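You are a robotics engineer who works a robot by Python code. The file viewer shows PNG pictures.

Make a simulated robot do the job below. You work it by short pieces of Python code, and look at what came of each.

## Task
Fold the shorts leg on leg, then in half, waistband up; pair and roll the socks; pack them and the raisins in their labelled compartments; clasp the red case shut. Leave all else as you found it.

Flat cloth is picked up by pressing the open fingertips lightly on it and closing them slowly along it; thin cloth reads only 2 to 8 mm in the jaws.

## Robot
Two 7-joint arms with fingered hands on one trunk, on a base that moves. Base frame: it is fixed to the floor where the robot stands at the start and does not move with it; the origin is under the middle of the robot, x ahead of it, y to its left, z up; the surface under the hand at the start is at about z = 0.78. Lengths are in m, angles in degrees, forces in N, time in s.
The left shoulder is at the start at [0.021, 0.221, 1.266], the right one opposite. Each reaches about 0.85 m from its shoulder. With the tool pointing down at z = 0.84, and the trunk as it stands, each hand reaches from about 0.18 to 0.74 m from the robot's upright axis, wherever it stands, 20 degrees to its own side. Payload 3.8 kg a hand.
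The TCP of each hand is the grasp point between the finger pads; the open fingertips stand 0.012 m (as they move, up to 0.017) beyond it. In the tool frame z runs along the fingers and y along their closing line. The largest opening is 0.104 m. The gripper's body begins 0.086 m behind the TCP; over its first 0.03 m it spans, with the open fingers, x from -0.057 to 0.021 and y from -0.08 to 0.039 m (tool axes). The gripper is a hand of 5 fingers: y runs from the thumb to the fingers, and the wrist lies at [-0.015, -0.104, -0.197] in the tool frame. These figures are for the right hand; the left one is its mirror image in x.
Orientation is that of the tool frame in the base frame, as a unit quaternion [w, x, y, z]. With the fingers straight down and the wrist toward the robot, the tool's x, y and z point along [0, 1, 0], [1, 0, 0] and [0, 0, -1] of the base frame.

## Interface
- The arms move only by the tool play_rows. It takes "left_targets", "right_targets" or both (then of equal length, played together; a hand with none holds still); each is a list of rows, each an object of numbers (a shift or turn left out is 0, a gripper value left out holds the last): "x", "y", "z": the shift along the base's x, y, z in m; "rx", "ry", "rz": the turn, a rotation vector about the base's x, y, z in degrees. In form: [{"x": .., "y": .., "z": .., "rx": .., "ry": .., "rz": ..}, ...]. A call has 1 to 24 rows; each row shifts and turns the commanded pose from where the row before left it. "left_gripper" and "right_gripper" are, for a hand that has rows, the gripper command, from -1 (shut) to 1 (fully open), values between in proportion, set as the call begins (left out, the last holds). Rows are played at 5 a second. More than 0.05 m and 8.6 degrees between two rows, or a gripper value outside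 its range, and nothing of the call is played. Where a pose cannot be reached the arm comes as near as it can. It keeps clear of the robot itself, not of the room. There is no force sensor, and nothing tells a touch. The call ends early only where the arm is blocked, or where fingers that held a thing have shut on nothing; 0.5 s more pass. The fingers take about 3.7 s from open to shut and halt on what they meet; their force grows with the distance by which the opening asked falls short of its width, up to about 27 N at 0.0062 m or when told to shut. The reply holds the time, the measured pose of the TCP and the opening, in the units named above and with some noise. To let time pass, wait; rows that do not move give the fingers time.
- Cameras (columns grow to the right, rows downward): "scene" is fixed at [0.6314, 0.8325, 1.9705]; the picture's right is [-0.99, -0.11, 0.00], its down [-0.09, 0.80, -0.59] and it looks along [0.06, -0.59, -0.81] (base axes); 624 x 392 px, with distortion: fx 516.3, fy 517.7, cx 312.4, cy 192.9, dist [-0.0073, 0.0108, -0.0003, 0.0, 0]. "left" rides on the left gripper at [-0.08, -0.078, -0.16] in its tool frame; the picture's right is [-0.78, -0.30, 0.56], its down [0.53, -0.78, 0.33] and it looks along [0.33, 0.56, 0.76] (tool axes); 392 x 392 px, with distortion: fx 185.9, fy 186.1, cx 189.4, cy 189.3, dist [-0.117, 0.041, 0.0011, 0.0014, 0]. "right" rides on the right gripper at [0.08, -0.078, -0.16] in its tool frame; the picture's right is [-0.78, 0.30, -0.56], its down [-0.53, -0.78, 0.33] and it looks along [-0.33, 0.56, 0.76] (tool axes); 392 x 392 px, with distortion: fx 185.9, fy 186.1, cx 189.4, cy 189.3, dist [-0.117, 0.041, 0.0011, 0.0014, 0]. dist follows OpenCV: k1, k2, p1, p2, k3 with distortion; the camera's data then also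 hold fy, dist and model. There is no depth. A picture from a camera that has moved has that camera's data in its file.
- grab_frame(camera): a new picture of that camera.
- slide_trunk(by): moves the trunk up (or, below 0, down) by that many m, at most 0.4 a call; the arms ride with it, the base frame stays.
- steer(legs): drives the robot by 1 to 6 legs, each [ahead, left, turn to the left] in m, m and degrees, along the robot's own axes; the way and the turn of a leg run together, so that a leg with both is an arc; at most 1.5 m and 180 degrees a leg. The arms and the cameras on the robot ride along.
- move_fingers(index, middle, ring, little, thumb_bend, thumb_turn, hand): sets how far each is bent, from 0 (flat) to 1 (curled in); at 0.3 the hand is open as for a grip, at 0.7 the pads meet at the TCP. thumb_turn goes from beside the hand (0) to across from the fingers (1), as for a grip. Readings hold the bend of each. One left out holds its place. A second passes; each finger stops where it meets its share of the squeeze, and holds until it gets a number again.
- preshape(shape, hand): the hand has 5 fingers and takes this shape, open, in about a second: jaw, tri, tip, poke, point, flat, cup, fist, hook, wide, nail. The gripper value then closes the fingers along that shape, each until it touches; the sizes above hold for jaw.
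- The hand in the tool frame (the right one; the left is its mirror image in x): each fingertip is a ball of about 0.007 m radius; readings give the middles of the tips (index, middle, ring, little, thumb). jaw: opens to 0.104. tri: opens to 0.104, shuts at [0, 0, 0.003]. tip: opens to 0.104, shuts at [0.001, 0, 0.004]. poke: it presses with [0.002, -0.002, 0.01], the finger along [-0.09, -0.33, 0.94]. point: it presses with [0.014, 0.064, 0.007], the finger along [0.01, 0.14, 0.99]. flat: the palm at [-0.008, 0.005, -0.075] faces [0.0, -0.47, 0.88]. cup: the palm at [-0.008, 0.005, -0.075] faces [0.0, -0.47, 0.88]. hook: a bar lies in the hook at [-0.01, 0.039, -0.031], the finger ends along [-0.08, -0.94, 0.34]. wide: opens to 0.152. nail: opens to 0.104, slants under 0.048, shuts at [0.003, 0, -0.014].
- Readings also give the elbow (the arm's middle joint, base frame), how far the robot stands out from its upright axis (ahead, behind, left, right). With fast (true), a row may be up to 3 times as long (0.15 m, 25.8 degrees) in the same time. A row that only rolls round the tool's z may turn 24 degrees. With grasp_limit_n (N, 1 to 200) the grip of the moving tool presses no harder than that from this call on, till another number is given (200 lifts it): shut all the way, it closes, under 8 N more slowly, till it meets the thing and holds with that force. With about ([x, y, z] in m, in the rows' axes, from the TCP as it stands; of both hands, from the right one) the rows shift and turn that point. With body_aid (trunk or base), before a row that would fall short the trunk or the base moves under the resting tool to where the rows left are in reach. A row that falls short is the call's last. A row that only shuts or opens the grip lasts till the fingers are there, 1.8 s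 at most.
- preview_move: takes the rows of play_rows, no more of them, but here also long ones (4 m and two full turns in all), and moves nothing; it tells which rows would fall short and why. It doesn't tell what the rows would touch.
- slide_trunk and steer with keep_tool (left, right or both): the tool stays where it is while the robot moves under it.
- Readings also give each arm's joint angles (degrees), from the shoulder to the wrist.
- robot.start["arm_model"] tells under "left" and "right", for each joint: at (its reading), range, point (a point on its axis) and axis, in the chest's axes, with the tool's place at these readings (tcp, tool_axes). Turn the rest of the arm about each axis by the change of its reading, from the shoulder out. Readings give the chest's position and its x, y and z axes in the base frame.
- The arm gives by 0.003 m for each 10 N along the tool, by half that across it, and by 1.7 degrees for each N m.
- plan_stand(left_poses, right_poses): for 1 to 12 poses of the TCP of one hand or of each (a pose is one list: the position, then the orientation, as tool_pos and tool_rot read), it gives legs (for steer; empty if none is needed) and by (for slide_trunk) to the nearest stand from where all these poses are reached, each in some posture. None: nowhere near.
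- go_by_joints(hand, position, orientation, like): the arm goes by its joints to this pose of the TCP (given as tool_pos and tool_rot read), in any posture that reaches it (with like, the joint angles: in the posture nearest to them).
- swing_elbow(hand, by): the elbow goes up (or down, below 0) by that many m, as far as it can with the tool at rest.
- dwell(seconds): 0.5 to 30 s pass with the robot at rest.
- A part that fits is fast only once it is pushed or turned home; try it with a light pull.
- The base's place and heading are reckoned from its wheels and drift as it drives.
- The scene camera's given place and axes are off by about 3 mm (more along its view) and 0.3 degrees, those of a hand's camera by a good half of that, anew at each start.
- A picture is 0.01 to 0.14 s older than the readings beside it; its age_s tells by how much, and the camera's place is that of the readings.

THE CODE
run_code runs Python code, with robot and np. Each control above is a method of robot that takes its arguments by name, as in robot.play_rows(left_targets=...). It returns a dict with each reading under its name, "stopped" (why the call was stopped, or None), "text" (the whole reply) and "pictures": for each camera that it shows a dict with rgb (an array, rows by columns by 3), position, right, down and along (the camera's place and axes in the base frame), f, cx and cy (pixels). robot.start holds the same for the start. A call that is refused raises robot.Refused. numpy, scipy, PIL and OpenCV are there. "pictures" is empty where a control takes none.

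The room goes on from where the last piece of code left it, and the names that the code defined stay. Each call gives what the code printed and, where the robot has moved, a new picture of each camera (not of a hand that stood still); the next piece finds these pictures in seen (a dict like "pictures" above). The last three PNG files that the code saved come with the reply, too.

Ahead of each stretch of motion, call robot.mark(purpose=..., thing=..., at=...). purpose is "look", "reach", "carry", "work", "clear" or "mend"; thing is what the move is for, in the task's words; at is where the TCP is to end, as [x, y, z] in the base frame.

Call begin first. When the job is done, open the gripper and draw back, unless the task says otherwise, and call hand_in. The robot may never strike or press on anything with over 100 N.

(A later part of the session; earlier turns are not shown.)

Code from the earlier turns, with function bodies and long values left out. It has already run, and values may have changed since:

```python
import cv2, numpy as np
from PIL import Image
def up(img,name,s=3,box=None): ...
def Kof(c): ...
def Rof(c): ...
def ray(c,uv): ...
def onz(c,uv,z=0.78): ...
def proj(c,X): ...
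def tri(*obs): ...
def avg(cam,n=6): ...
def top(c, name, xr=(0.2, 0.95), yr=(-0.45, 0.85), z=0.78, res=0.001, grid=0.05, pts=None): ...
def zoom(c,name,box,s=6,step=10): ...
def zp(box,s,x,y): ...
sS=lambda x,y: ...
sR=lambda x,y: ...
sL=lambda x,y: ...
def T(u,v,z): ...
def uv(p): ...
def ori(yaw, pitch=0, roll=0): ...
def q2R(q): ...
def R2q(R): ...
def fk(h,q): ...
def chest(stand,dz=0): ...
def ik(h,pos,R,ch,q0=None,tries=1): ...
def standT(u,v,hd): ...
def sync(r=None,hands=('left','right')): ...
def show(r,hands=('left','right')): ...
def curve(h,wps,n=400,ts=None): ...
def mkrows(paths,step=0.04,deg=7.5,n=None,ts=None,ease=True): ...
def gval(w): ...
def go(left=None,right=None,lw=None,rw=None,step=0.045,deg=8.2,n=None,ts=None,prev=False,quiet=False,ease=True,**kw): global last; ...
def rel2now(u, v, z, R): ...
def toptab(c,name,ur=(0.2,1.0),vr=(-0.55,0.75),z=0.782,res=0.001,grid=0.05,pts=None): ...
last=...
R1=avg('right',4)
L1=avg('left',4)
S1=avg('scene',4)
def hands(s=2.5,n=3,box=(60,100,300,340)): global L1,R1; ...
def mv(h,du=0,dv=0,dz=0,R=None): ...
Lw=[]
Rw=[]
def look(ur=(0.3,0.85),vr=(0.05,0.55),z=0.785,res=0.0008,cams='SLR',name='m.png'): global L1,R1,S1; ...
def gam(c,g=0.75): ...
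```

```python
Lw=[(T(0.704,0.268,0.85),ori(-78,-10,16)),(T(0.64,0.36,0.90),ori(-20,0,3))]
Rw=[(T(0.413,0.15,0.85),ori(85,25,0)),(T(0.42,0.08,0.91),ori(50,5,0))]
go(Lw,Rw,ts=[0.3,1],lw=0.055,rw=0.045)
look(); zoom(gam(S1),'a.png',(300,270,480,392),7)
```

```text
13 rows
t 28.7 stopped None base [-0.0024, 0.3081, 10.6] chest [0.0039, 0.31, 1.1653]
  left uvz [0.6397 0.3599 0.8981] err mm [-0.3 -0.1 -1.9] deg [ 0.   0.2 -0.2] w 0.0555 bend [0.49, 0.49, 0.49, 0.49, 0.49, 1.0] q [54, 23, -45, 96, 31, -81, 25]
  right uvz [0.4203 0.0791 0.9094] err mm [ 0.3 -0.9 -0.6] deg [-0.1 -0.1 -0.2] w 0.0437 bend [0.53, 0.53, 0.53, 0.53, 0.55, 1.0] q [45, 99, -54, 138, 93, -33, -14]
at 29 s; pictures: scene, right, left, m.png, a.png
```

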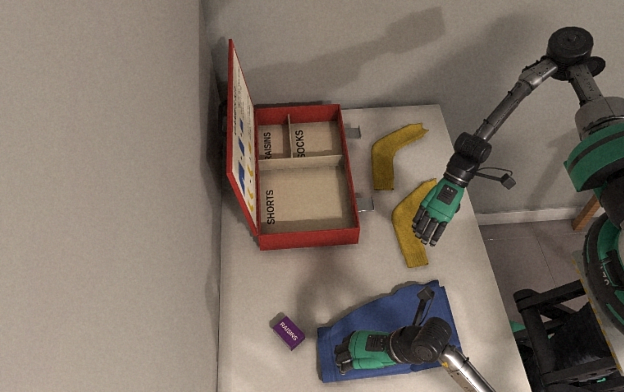

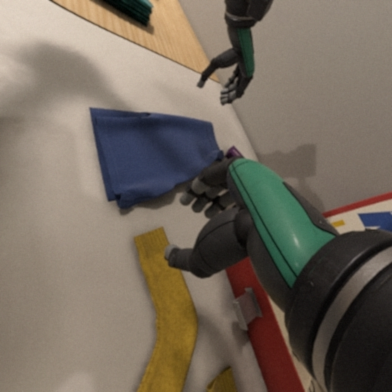

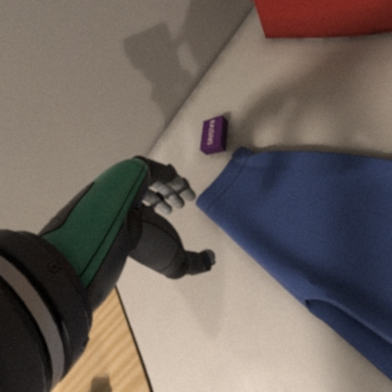

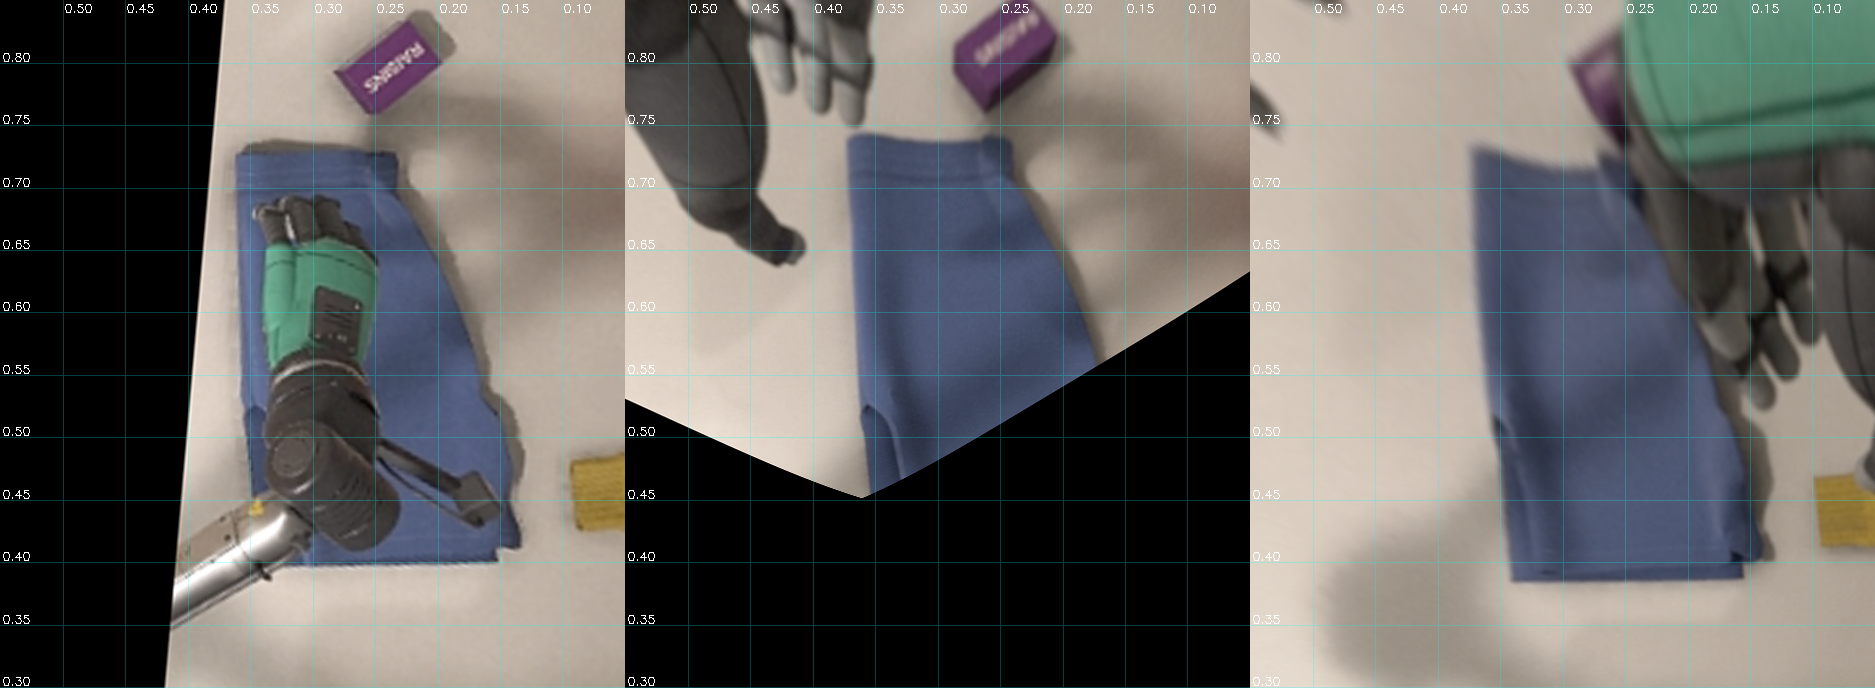

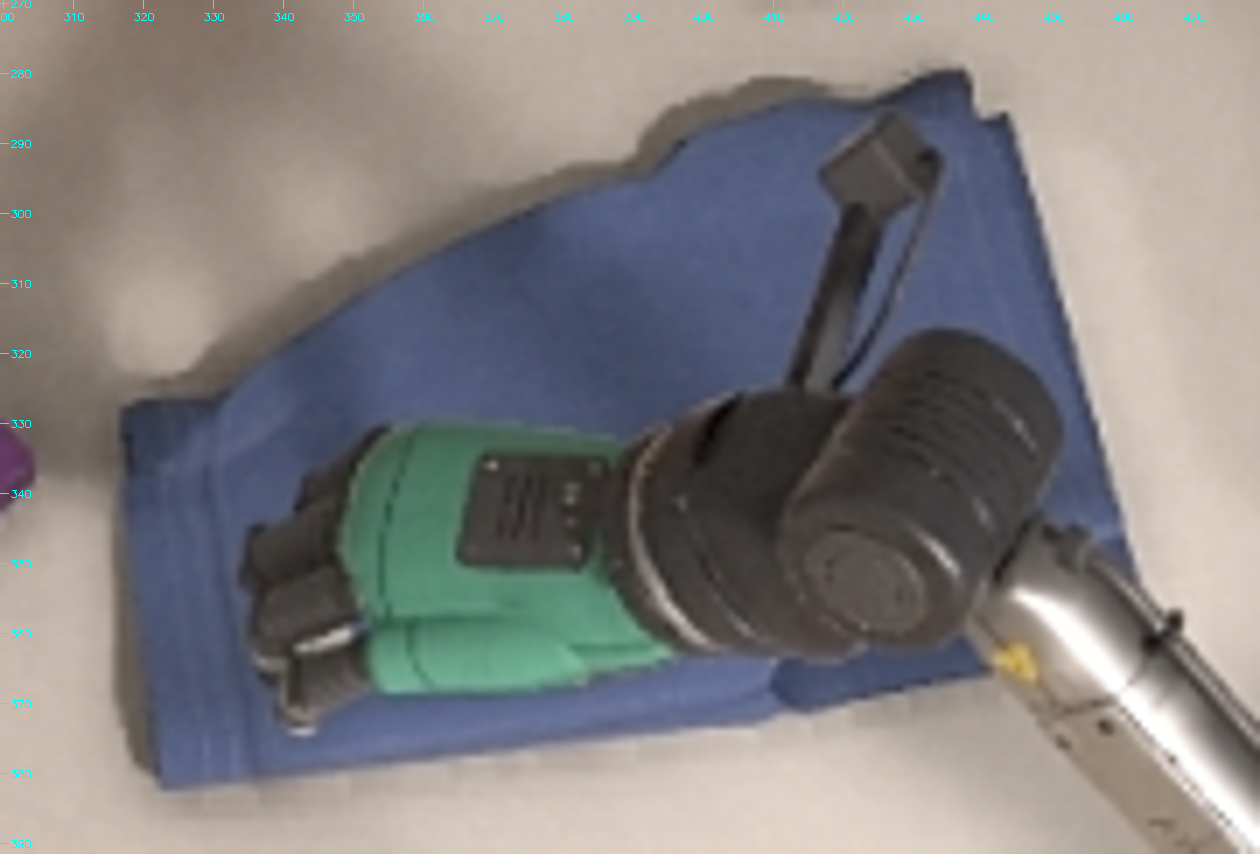

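```python
robot.mark(purpose='reach',thing='shorts waistband',at=[float(x) for x in T(0.709,0.305,0.795)])
OL=ori(0,-2,0)
Lw=[(T(0.706,0.307,0.845),OL),(T(0.709,0.305,0.7965),OL)]
go(Lw,ts=[0.6,1],n=9)
print(last['left_fingertips'])
hands(3)
```

```text
9 rows
t 30.9 stopped None base [-0.0024, 0.3081, 10.6] chest [0.0039, 0.3098, 1.1654]
  left uvz [0.7096 0.3049 0.7956] err mm [ 0.6 -0.1 -0.9] deg [-0.3  0.3 -0.4] w 0.0558 bend [0.49, 0.49, 0.49, 0.49, 0.49, 1.0] q [58, 2, -49, 58, 15, -68, 42]
[[-0.0069, 0.0345, 0.004], [0.0113, 0.0352, 0.0046], [0.0281, 0.035, 0.0005], [0.0428, 0.037, -0.0121], [0.0003, -0.0364, 0.0027]]
at 31 s; pictures: scene, left, h.png
```

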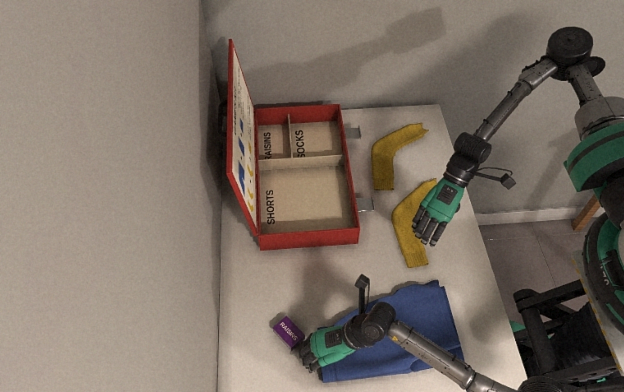

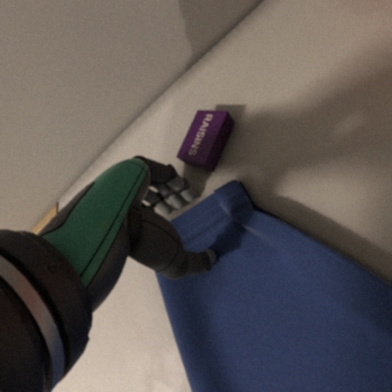

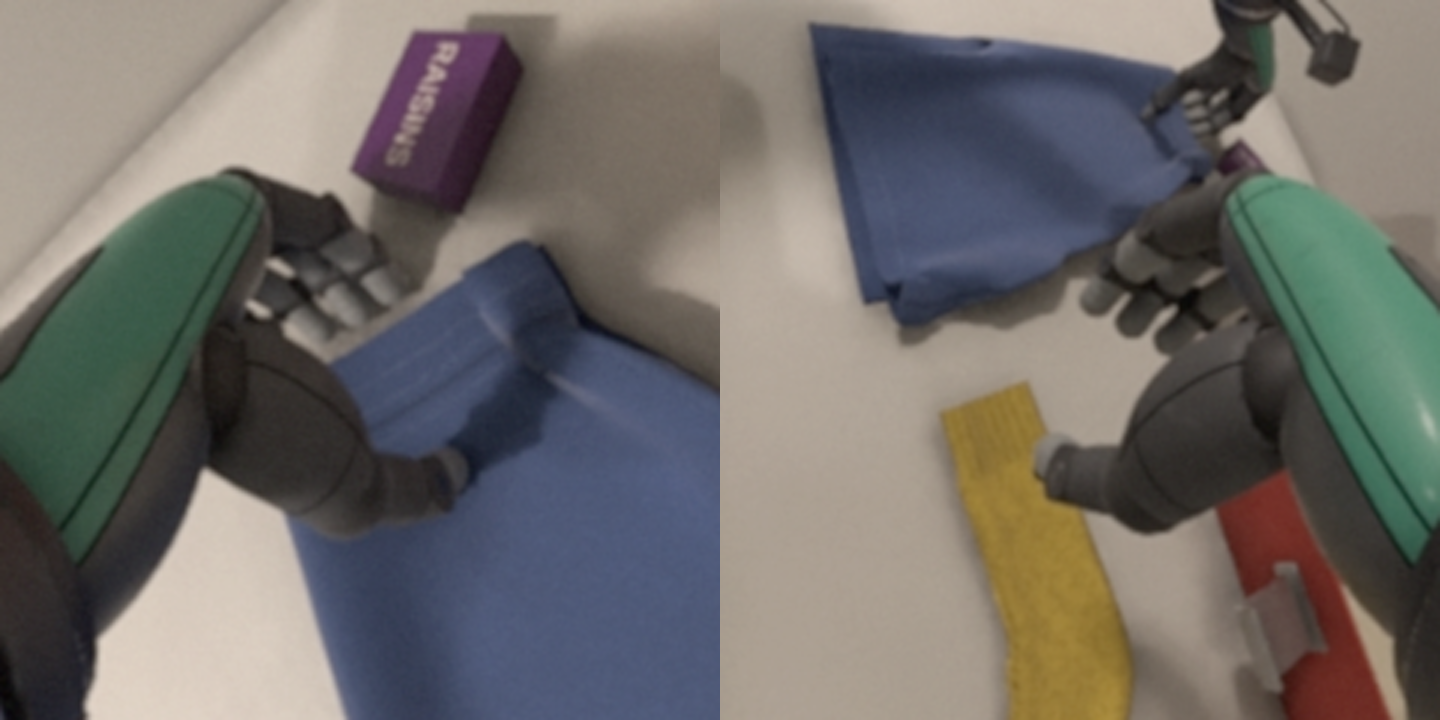

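```python
p=mv('left',dz=-0.002)
go([p,p],ts=[0.1,1],n=10,lw=0,ease=False)
print(last['left_fingertips'])
hands(3)
```

```text
10 rows
t 33.4 stopped None base [-0.0023, 0.3081, 10.6] chest [0.0037, 0.3097, 1.1654]
  left uvz [0.7096 0.304  0.7955] err mm [ 0.6 -1.   1. ] deg [-0.3  0.1 -0.4] w 0.0095 bend [0.68, 0.71, 0.72, 0.72, 0.55, 1.0] q [58, 2, -49, 58, 15, -68, 42]
[[-0.0064, 0.0055, 0.0052], [0.0107, 0.0012, 0.0049], [0.0282, -0.0009, -0.0004], [0.0435, 0.0018, -0.012], [0.0, -0.0318, 0.0026]]
at 34 s; pictures: scene, left, h.png
```

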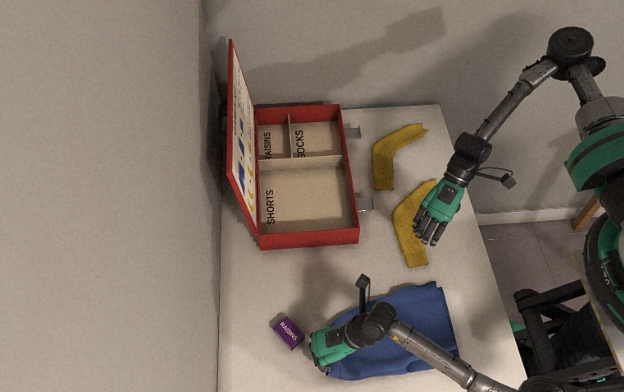

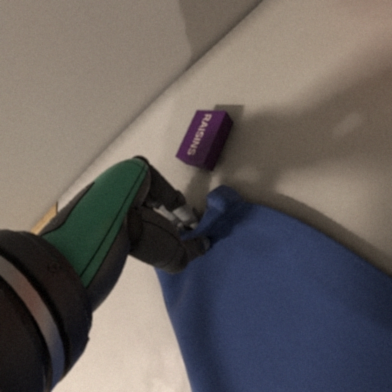

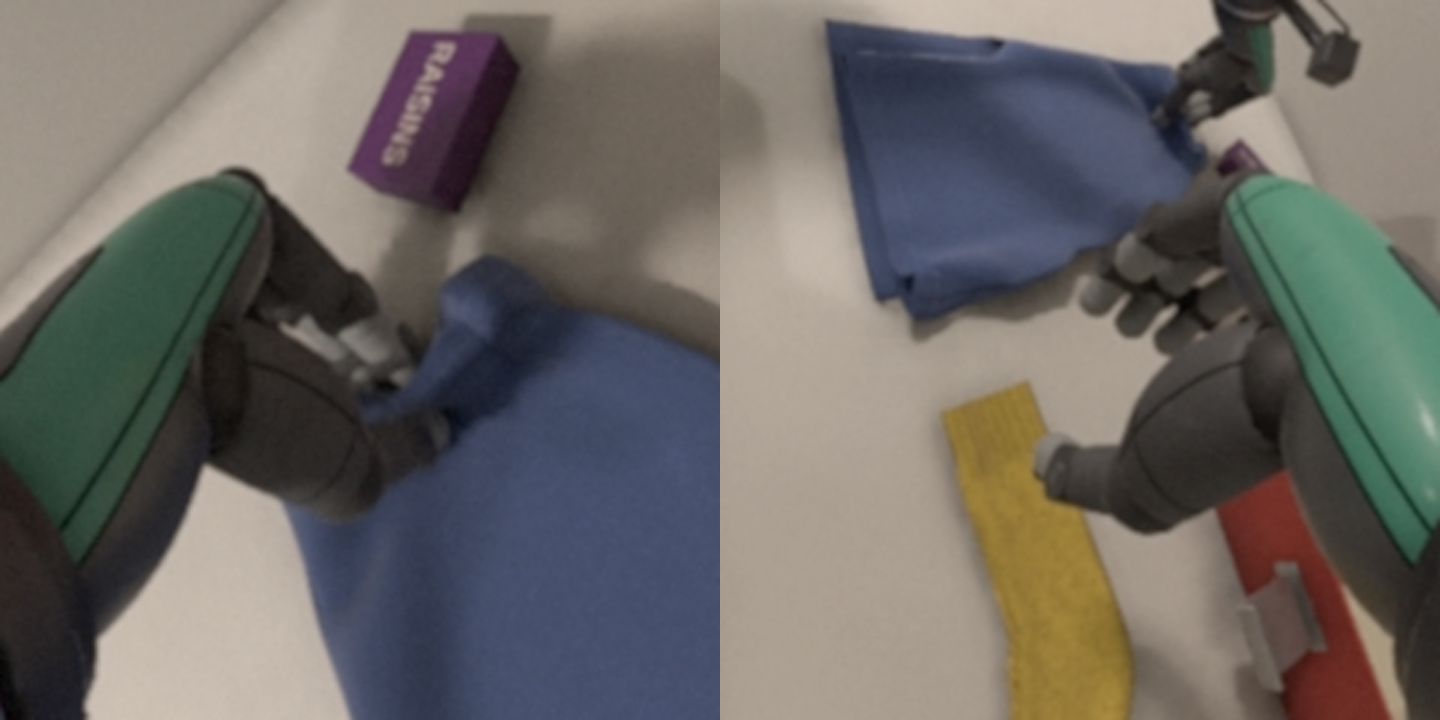

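```python
go([mv('left',dz=0.002)],n=5,ease=False)
print(last['left_fingertips'])
hands(3)
```

```text
5 rows
t 35.3 stopped None base [-0.0024, 0.3081, 10.6] chest [0.0034, 0.3097, 1.1654]
  left uvz [0.7084 0.3038 0.7967] err mm [-0.6 -1.2  0.2] deg [-0.3  0.3 -0.4] w 0.0 bend [0.71, 0.72, 0.72, 0.72, 0.62, 1.0] q [58, 2, -49, 58, 15, -68, 42]
[[-0.0064, -0.0002, 0.0026], [0.0112, -0.0008, 0.0042], [0.028, -0.0003, 0.001], [0.0435, 0.0018, -0.012], [0.0001, -0.0185, 0.0037]]
at 35 s; pictures: scene, h.png
```

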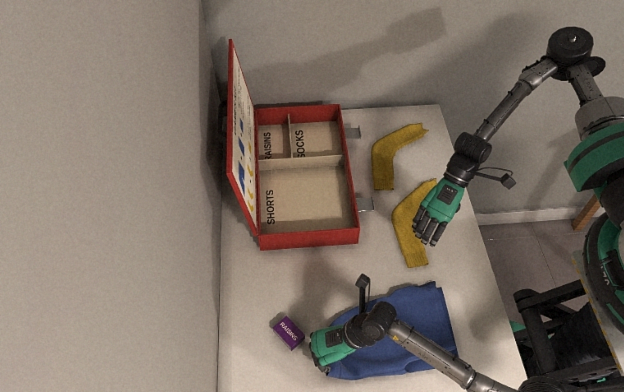

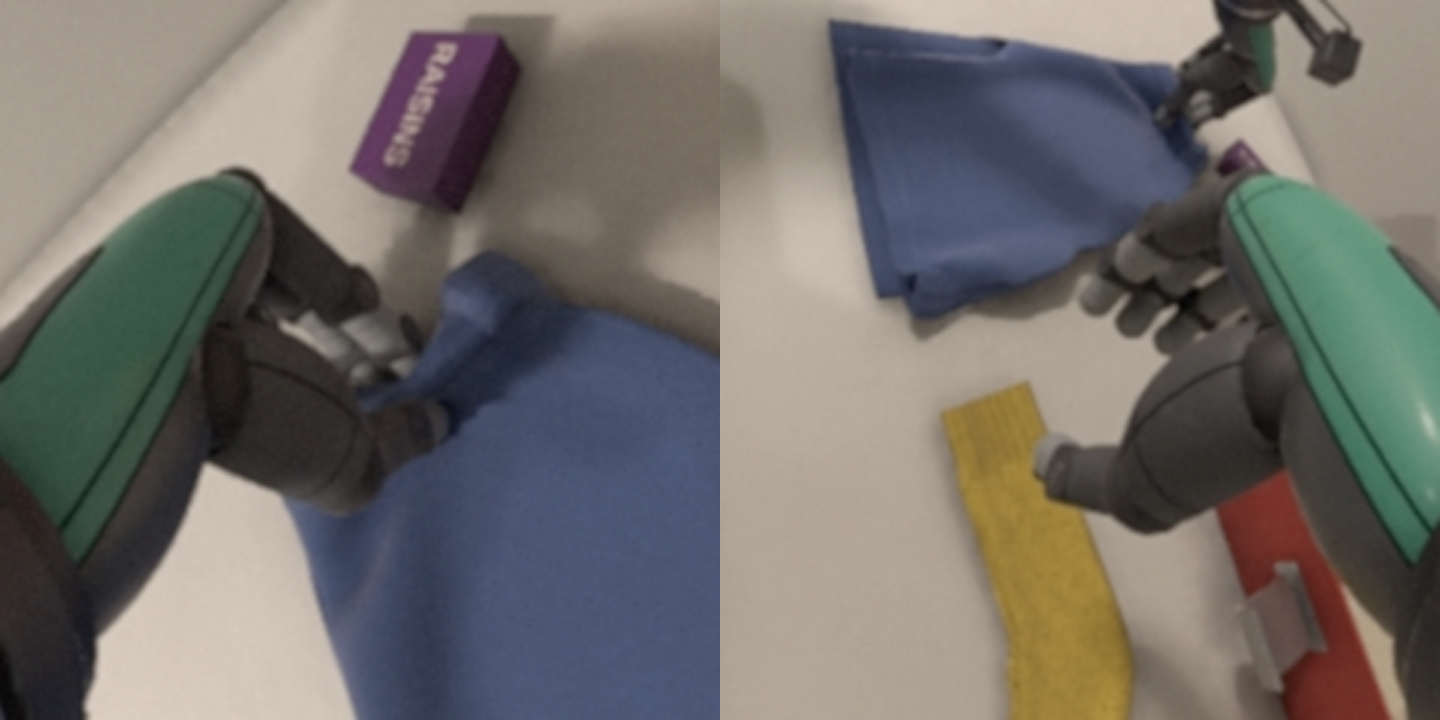

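```python
robot.mark(purpose='work',thing='shorts',at=[float(x) for x in T(0.455,0.295,0.81)])
go([(T(0.702,0.304,0.825),ori(0,0,0)),(T(0.665,0.303,0.872),ori(0,5,0))],ts=[0.45,1],n=8)
print(last['left_fingertips'])
hands(2,box=(0,0,392,392)); S1=avg('scene',4); zoom(gam(S1),'a.png',(290,270,480,392),6)
```

```text
8 rows
t 37.4 stopped None base [-0.0024, 0.3081, 10.6] chest [0.0038, 0.31, 1.1667]
  left uvz [0.6654 0.3026 0.8701] err mm [ 0.4 -0.4 -1.9] deg [-0.4 -0.2 -0.1] w 0.0 bend [0.71, 0.72, 0.72, 0.72, 0.62, 1.0] q [54, 11, -50, 86, 10, -80, 49]
[[-0.0065, 0.0009, 0.0046], [0.0108, 0.0006, 0.0038], [0.028, -0.0003, 0.001], [0.0435, 0.0018, -0.012], [0.0003, -0.0178, 0.0029]]
at 37 s; pictures: scene, left, h.png, a.png
```

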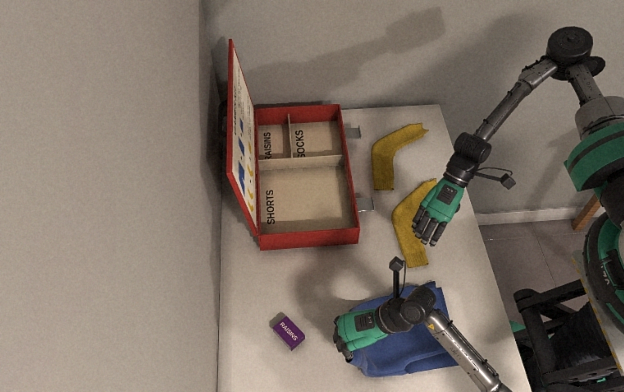

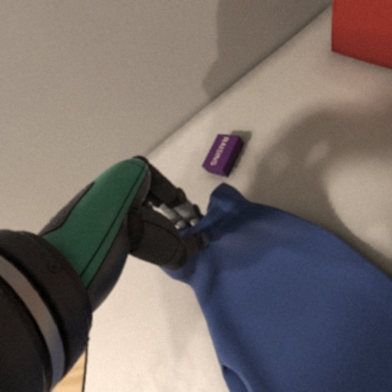

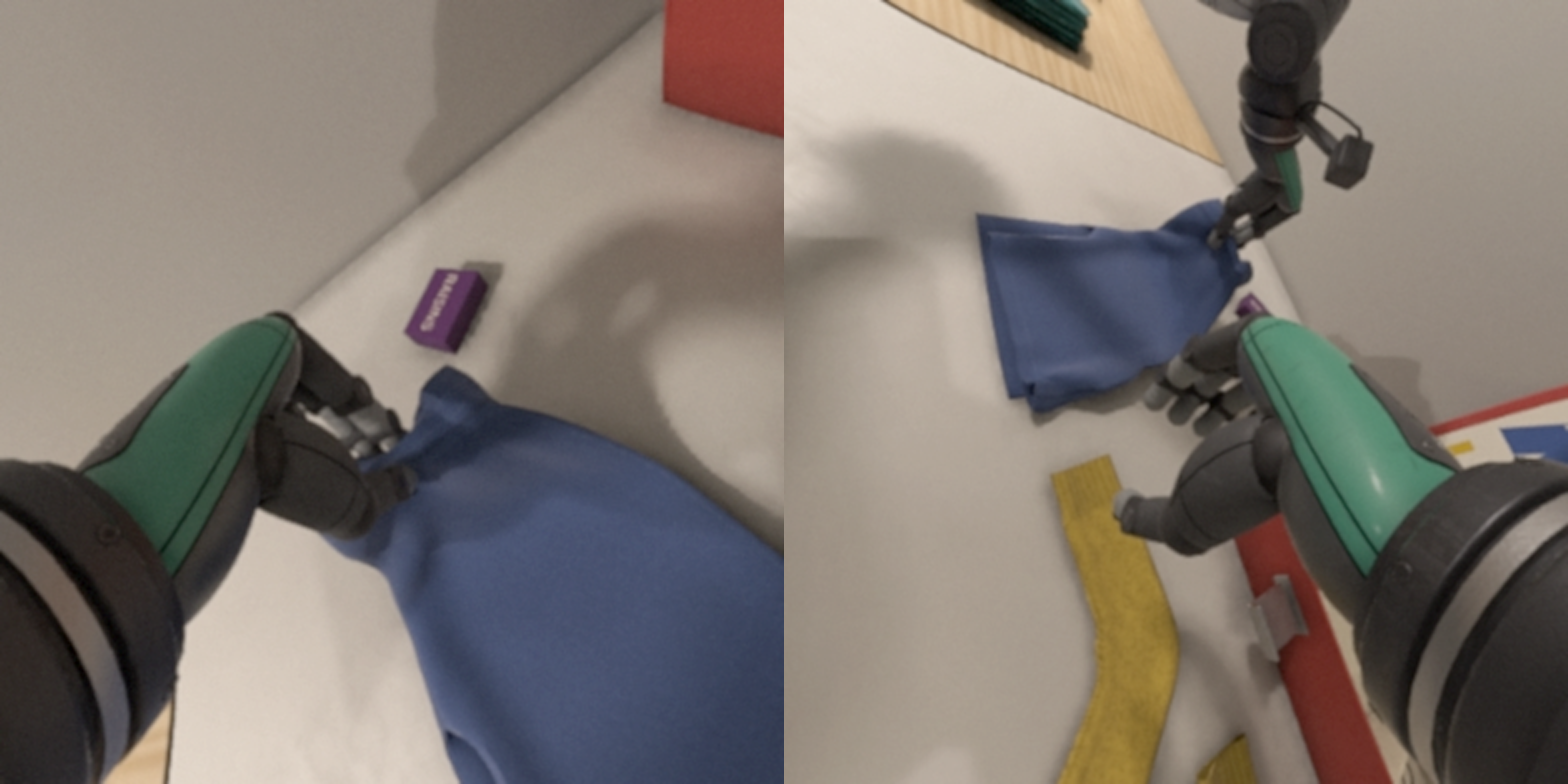

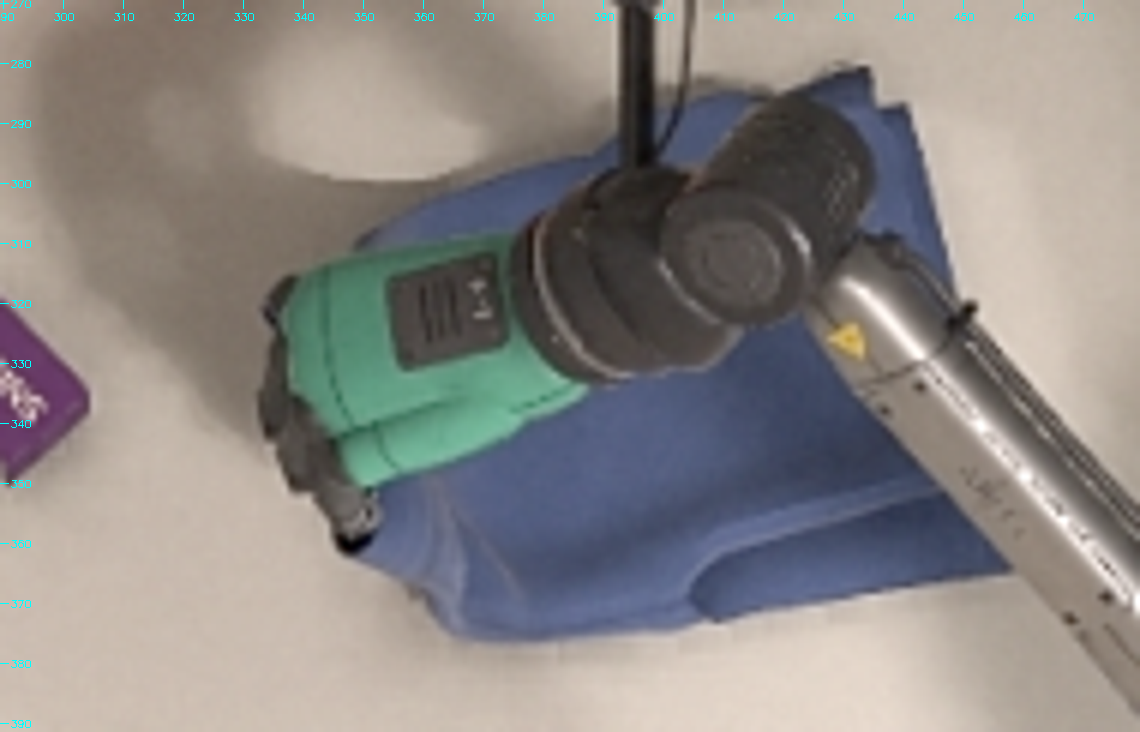

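```python
Lw=[(T(0.62,0.302,0.897),ori(0,10,0)),(T(0.565,0.300,0.903),ori(0,16,0)),(T(0.51,0.298,0.885),ori(0,23,0)),(T(0.475,0.296,0.85),ori(0,30,0))]
go(Lw,prev=True)
go(Lw,n=13)
hands(2,box=(0,0,392,392)); look()
```

```text
6 rows: every row is in reach
left fingertips at the last pose, as now bent (base frame): [[0.414, 0.375, 0.845], [0.41, 0.392, 0.845], [0.405, 0.409, 0.848], [0.398, 0.422, 0.86], [0.396, 0.378, 0.837]]
13 rows
t 40.3 stopped None base [-0.0024, 0.3081, 10.6] chest [0.0035, 0.3101, 1.1666]
  left uvz [0.4752 0.2954 0.8482] err mm [ 0.2 -0.6 -1.8] deg [-0.2  0.2 -0.2] w 0.0 bend [0.7, 0.71, 0.72, 0.72, 0.62, 1.0] q [31, 27, -74, 125, -34, -88, 74]
at 41 s; pictures: scene, left, h.png, m.png
```

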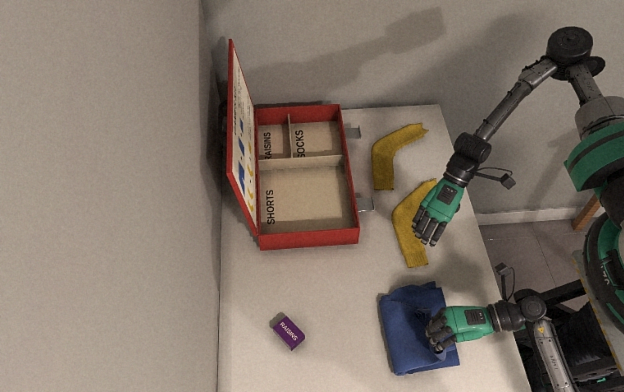

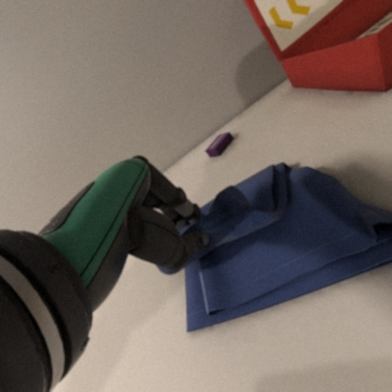

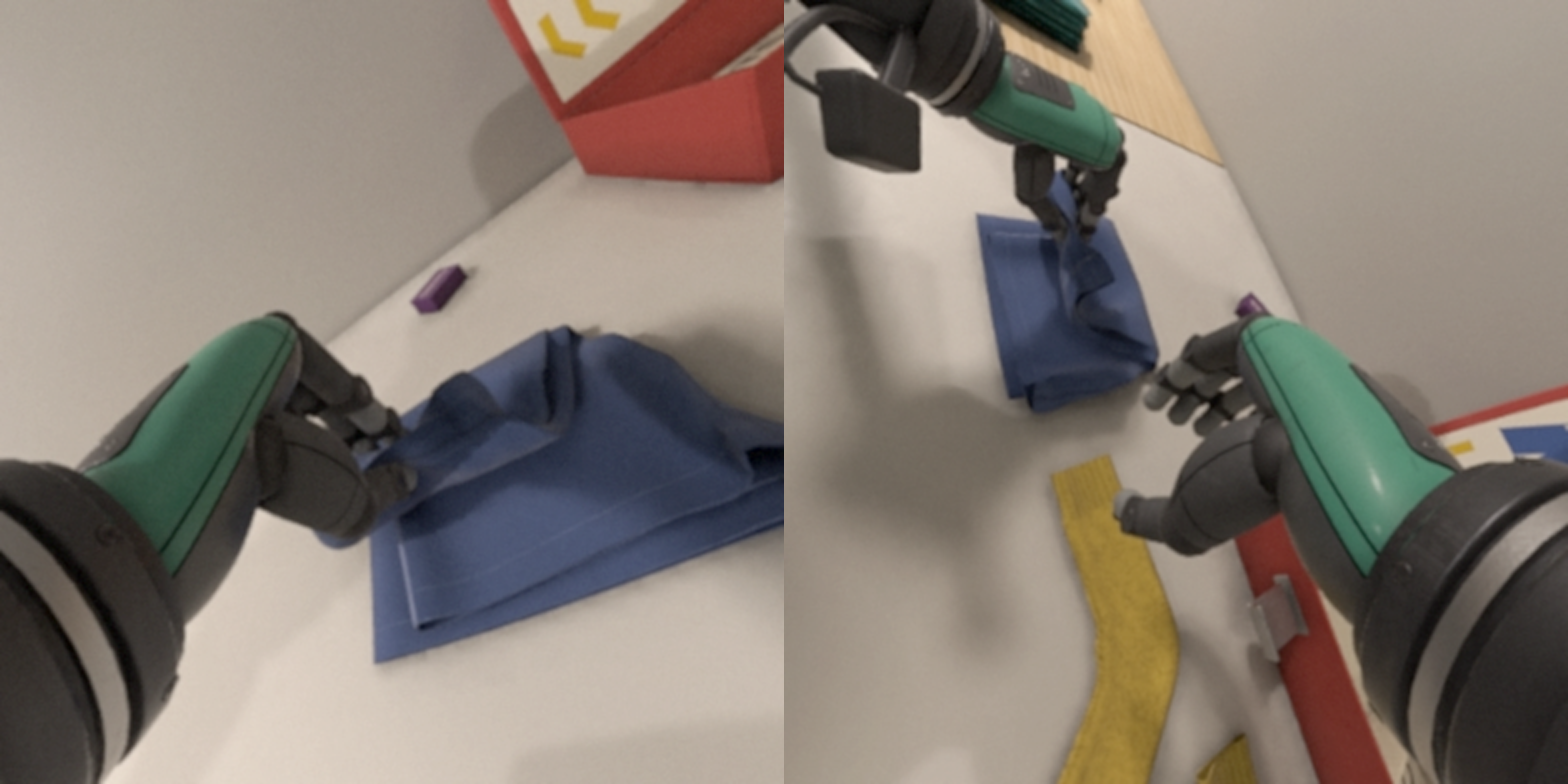

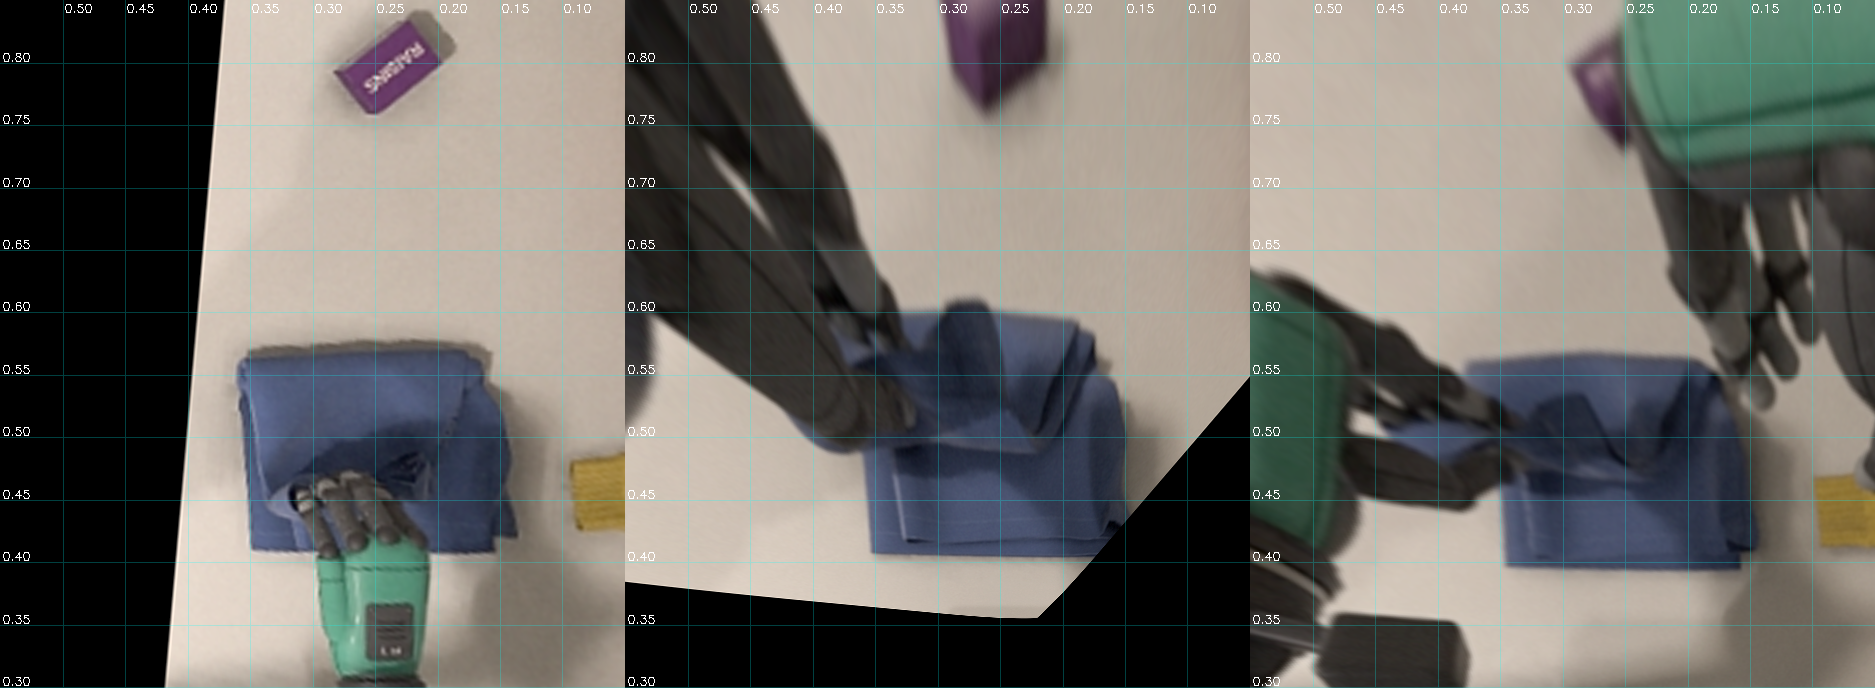

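```python
Lw=[(T(0.455,0.295,0.83),ori(0,37,0)),(T(0.452,0.295,0.815),ori(0,42,0))]
go(Lw,prev=True)
go(Lw,n=6)
hands(2,box=(0,0,392,392)); look()
```

```text
2 rows: every row is in reach
left fingertips at the last pose, as now bent (base frame): [[0.393, 0.37, 0.812], [0.388, 0.388, 0.81], [0.383, 0.403, 0.813], [0.373, 0.417, 0.824], [0.377, 0.374, 0.801]]
6 rows
t 42.1 stopped None base [-0.0024, 0.3081, 10.6] chest [0.0034, 0.31, 1.1668]
  left uvz [0.4522 0.2943 0.814 ] err mm [ 0.2 -0.7 -1. ] deg [ 0.1  0.1 -0.3] w 0.0 bend [0.7, 0.71, 0.72, 0.72, 0.62, 1.0] q [28, 29, -84, 118, -55, -85, 88]
at 42 s; pictures: scene, left, h.png, m.png
```

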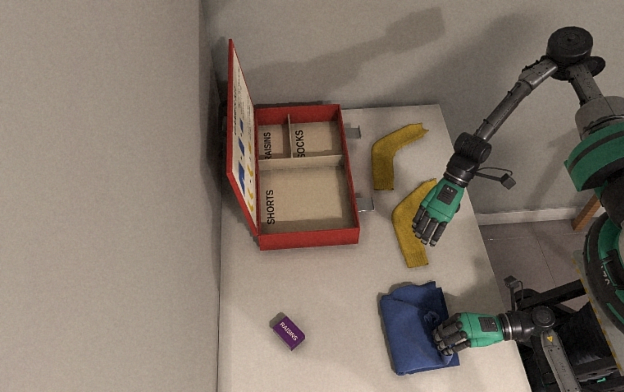

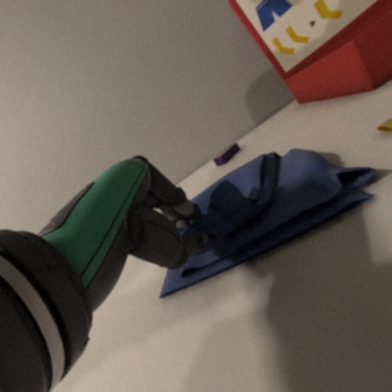

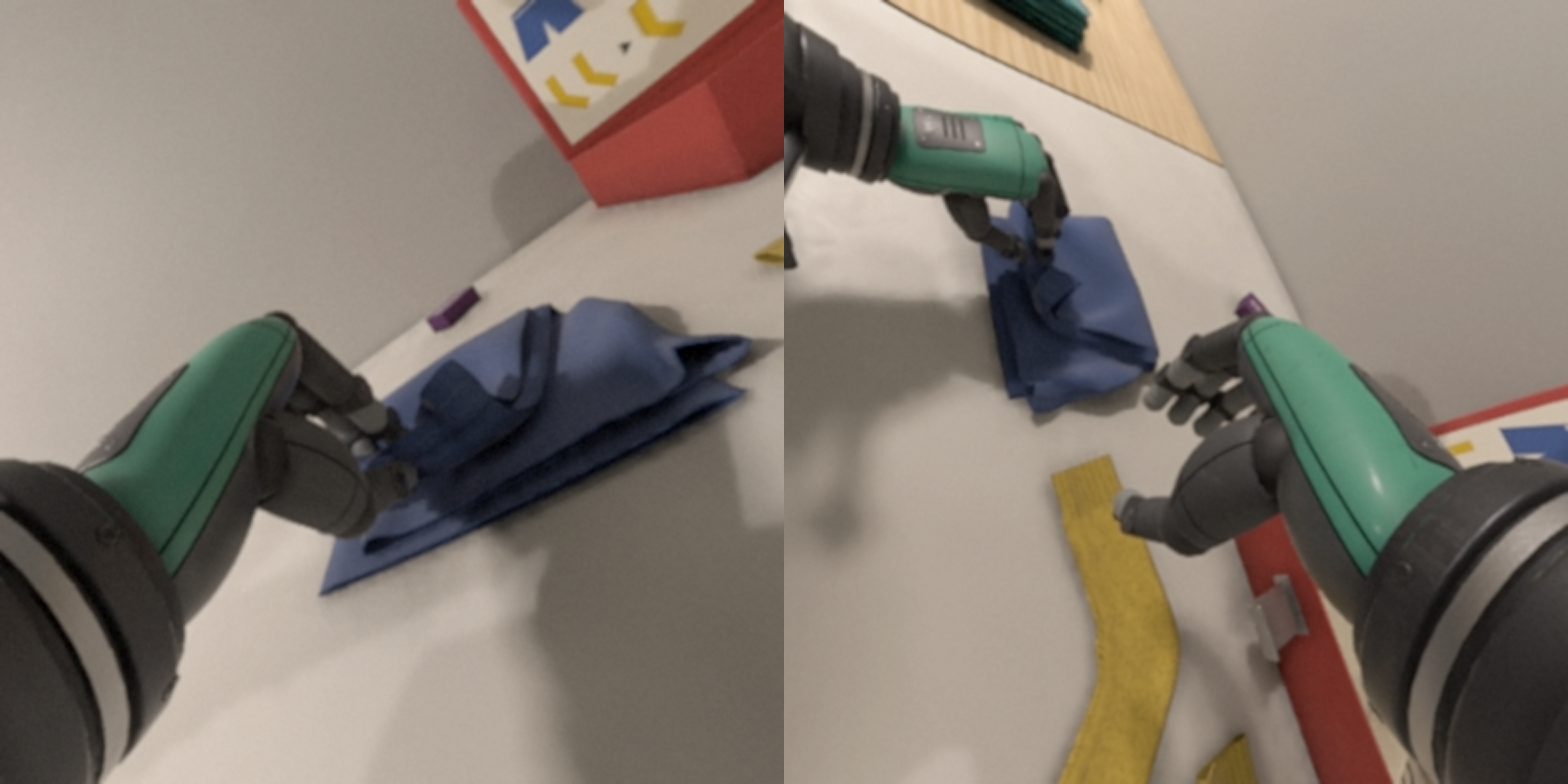

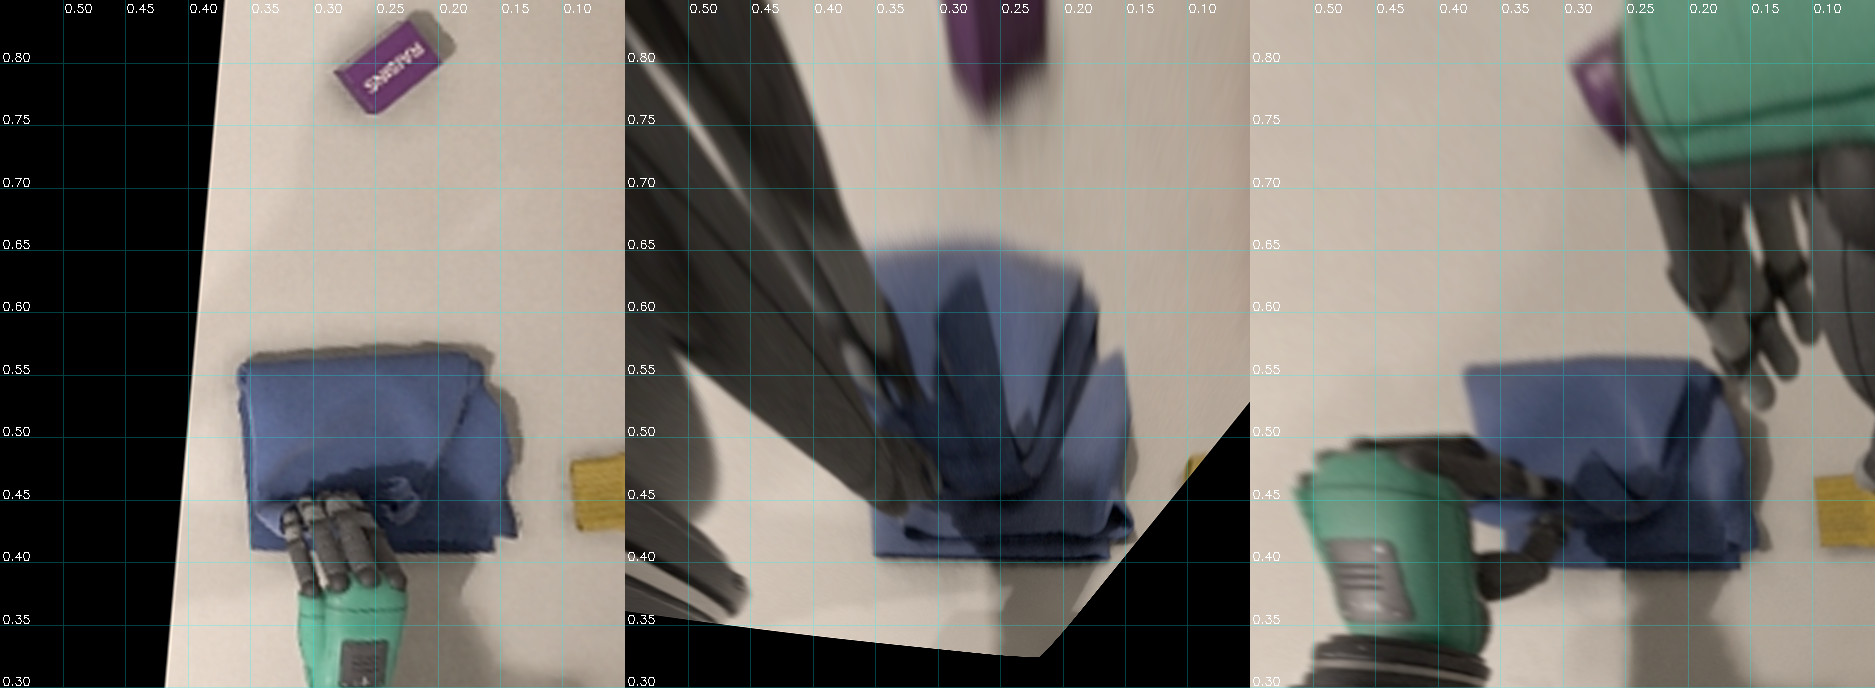

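```python
robot.mark(purpose='clear',thing='shorts',at=[float(x) for x in T(0.39,0.33,0.90)])
go([mv('left',dz=0.002)],n=5,lw=0.03,quiet=True)
Lw=[(T(0.41,0.295,0.82),ori(0,32,0)),(T(0.375,0.297,0.83),ori(0,20,0)),(T(0.38,0.33,0.90),ori(-25,5,0))]
go(Lw,prev=True)
go(Lw,n=12)
hands(2,box=(0,0,392,392)); look(); zoom(gam(S1),'a.png',(360,270,480,392),8)
```

```text
8 rows: left hand would fall short: row 7, 8 (row 7: joint 4 at its end (1 is at the shoulder); short by 0.022 m and 6.0 degrees; the last pose is in reach with the trunk moved by 0.05 m; with body_aid the robot looks for a place from which the rows are in reach)
left fingertips at the last pose, as now bent (base frame): [[0.33, 0.385, 0.896], [0.335, 0.402, 0.896], [0.338, 0.418, 0.9], [0.344, 0.432, 0.912], [0.287, 0.402, 0.893]]
12 rows
t 46.4 stopped None base [-0.0024, 0.3081, 10.6] chest [0.0036, 0.31, 1.1665]
  left uvz [0.3778 0.3087 0.8631] err mm [ -2.2 -21.3 -36.9] deg [-0.3 -5.7  9.1] w 0.0307 bend [0.58, 0.58, 0.59, 0.58, 0.58, 1.0] q [28, 35, -68, 144, -9, -93, 59]
at 46 s; pictures: scene, left, h.png, m.png, a.png
```

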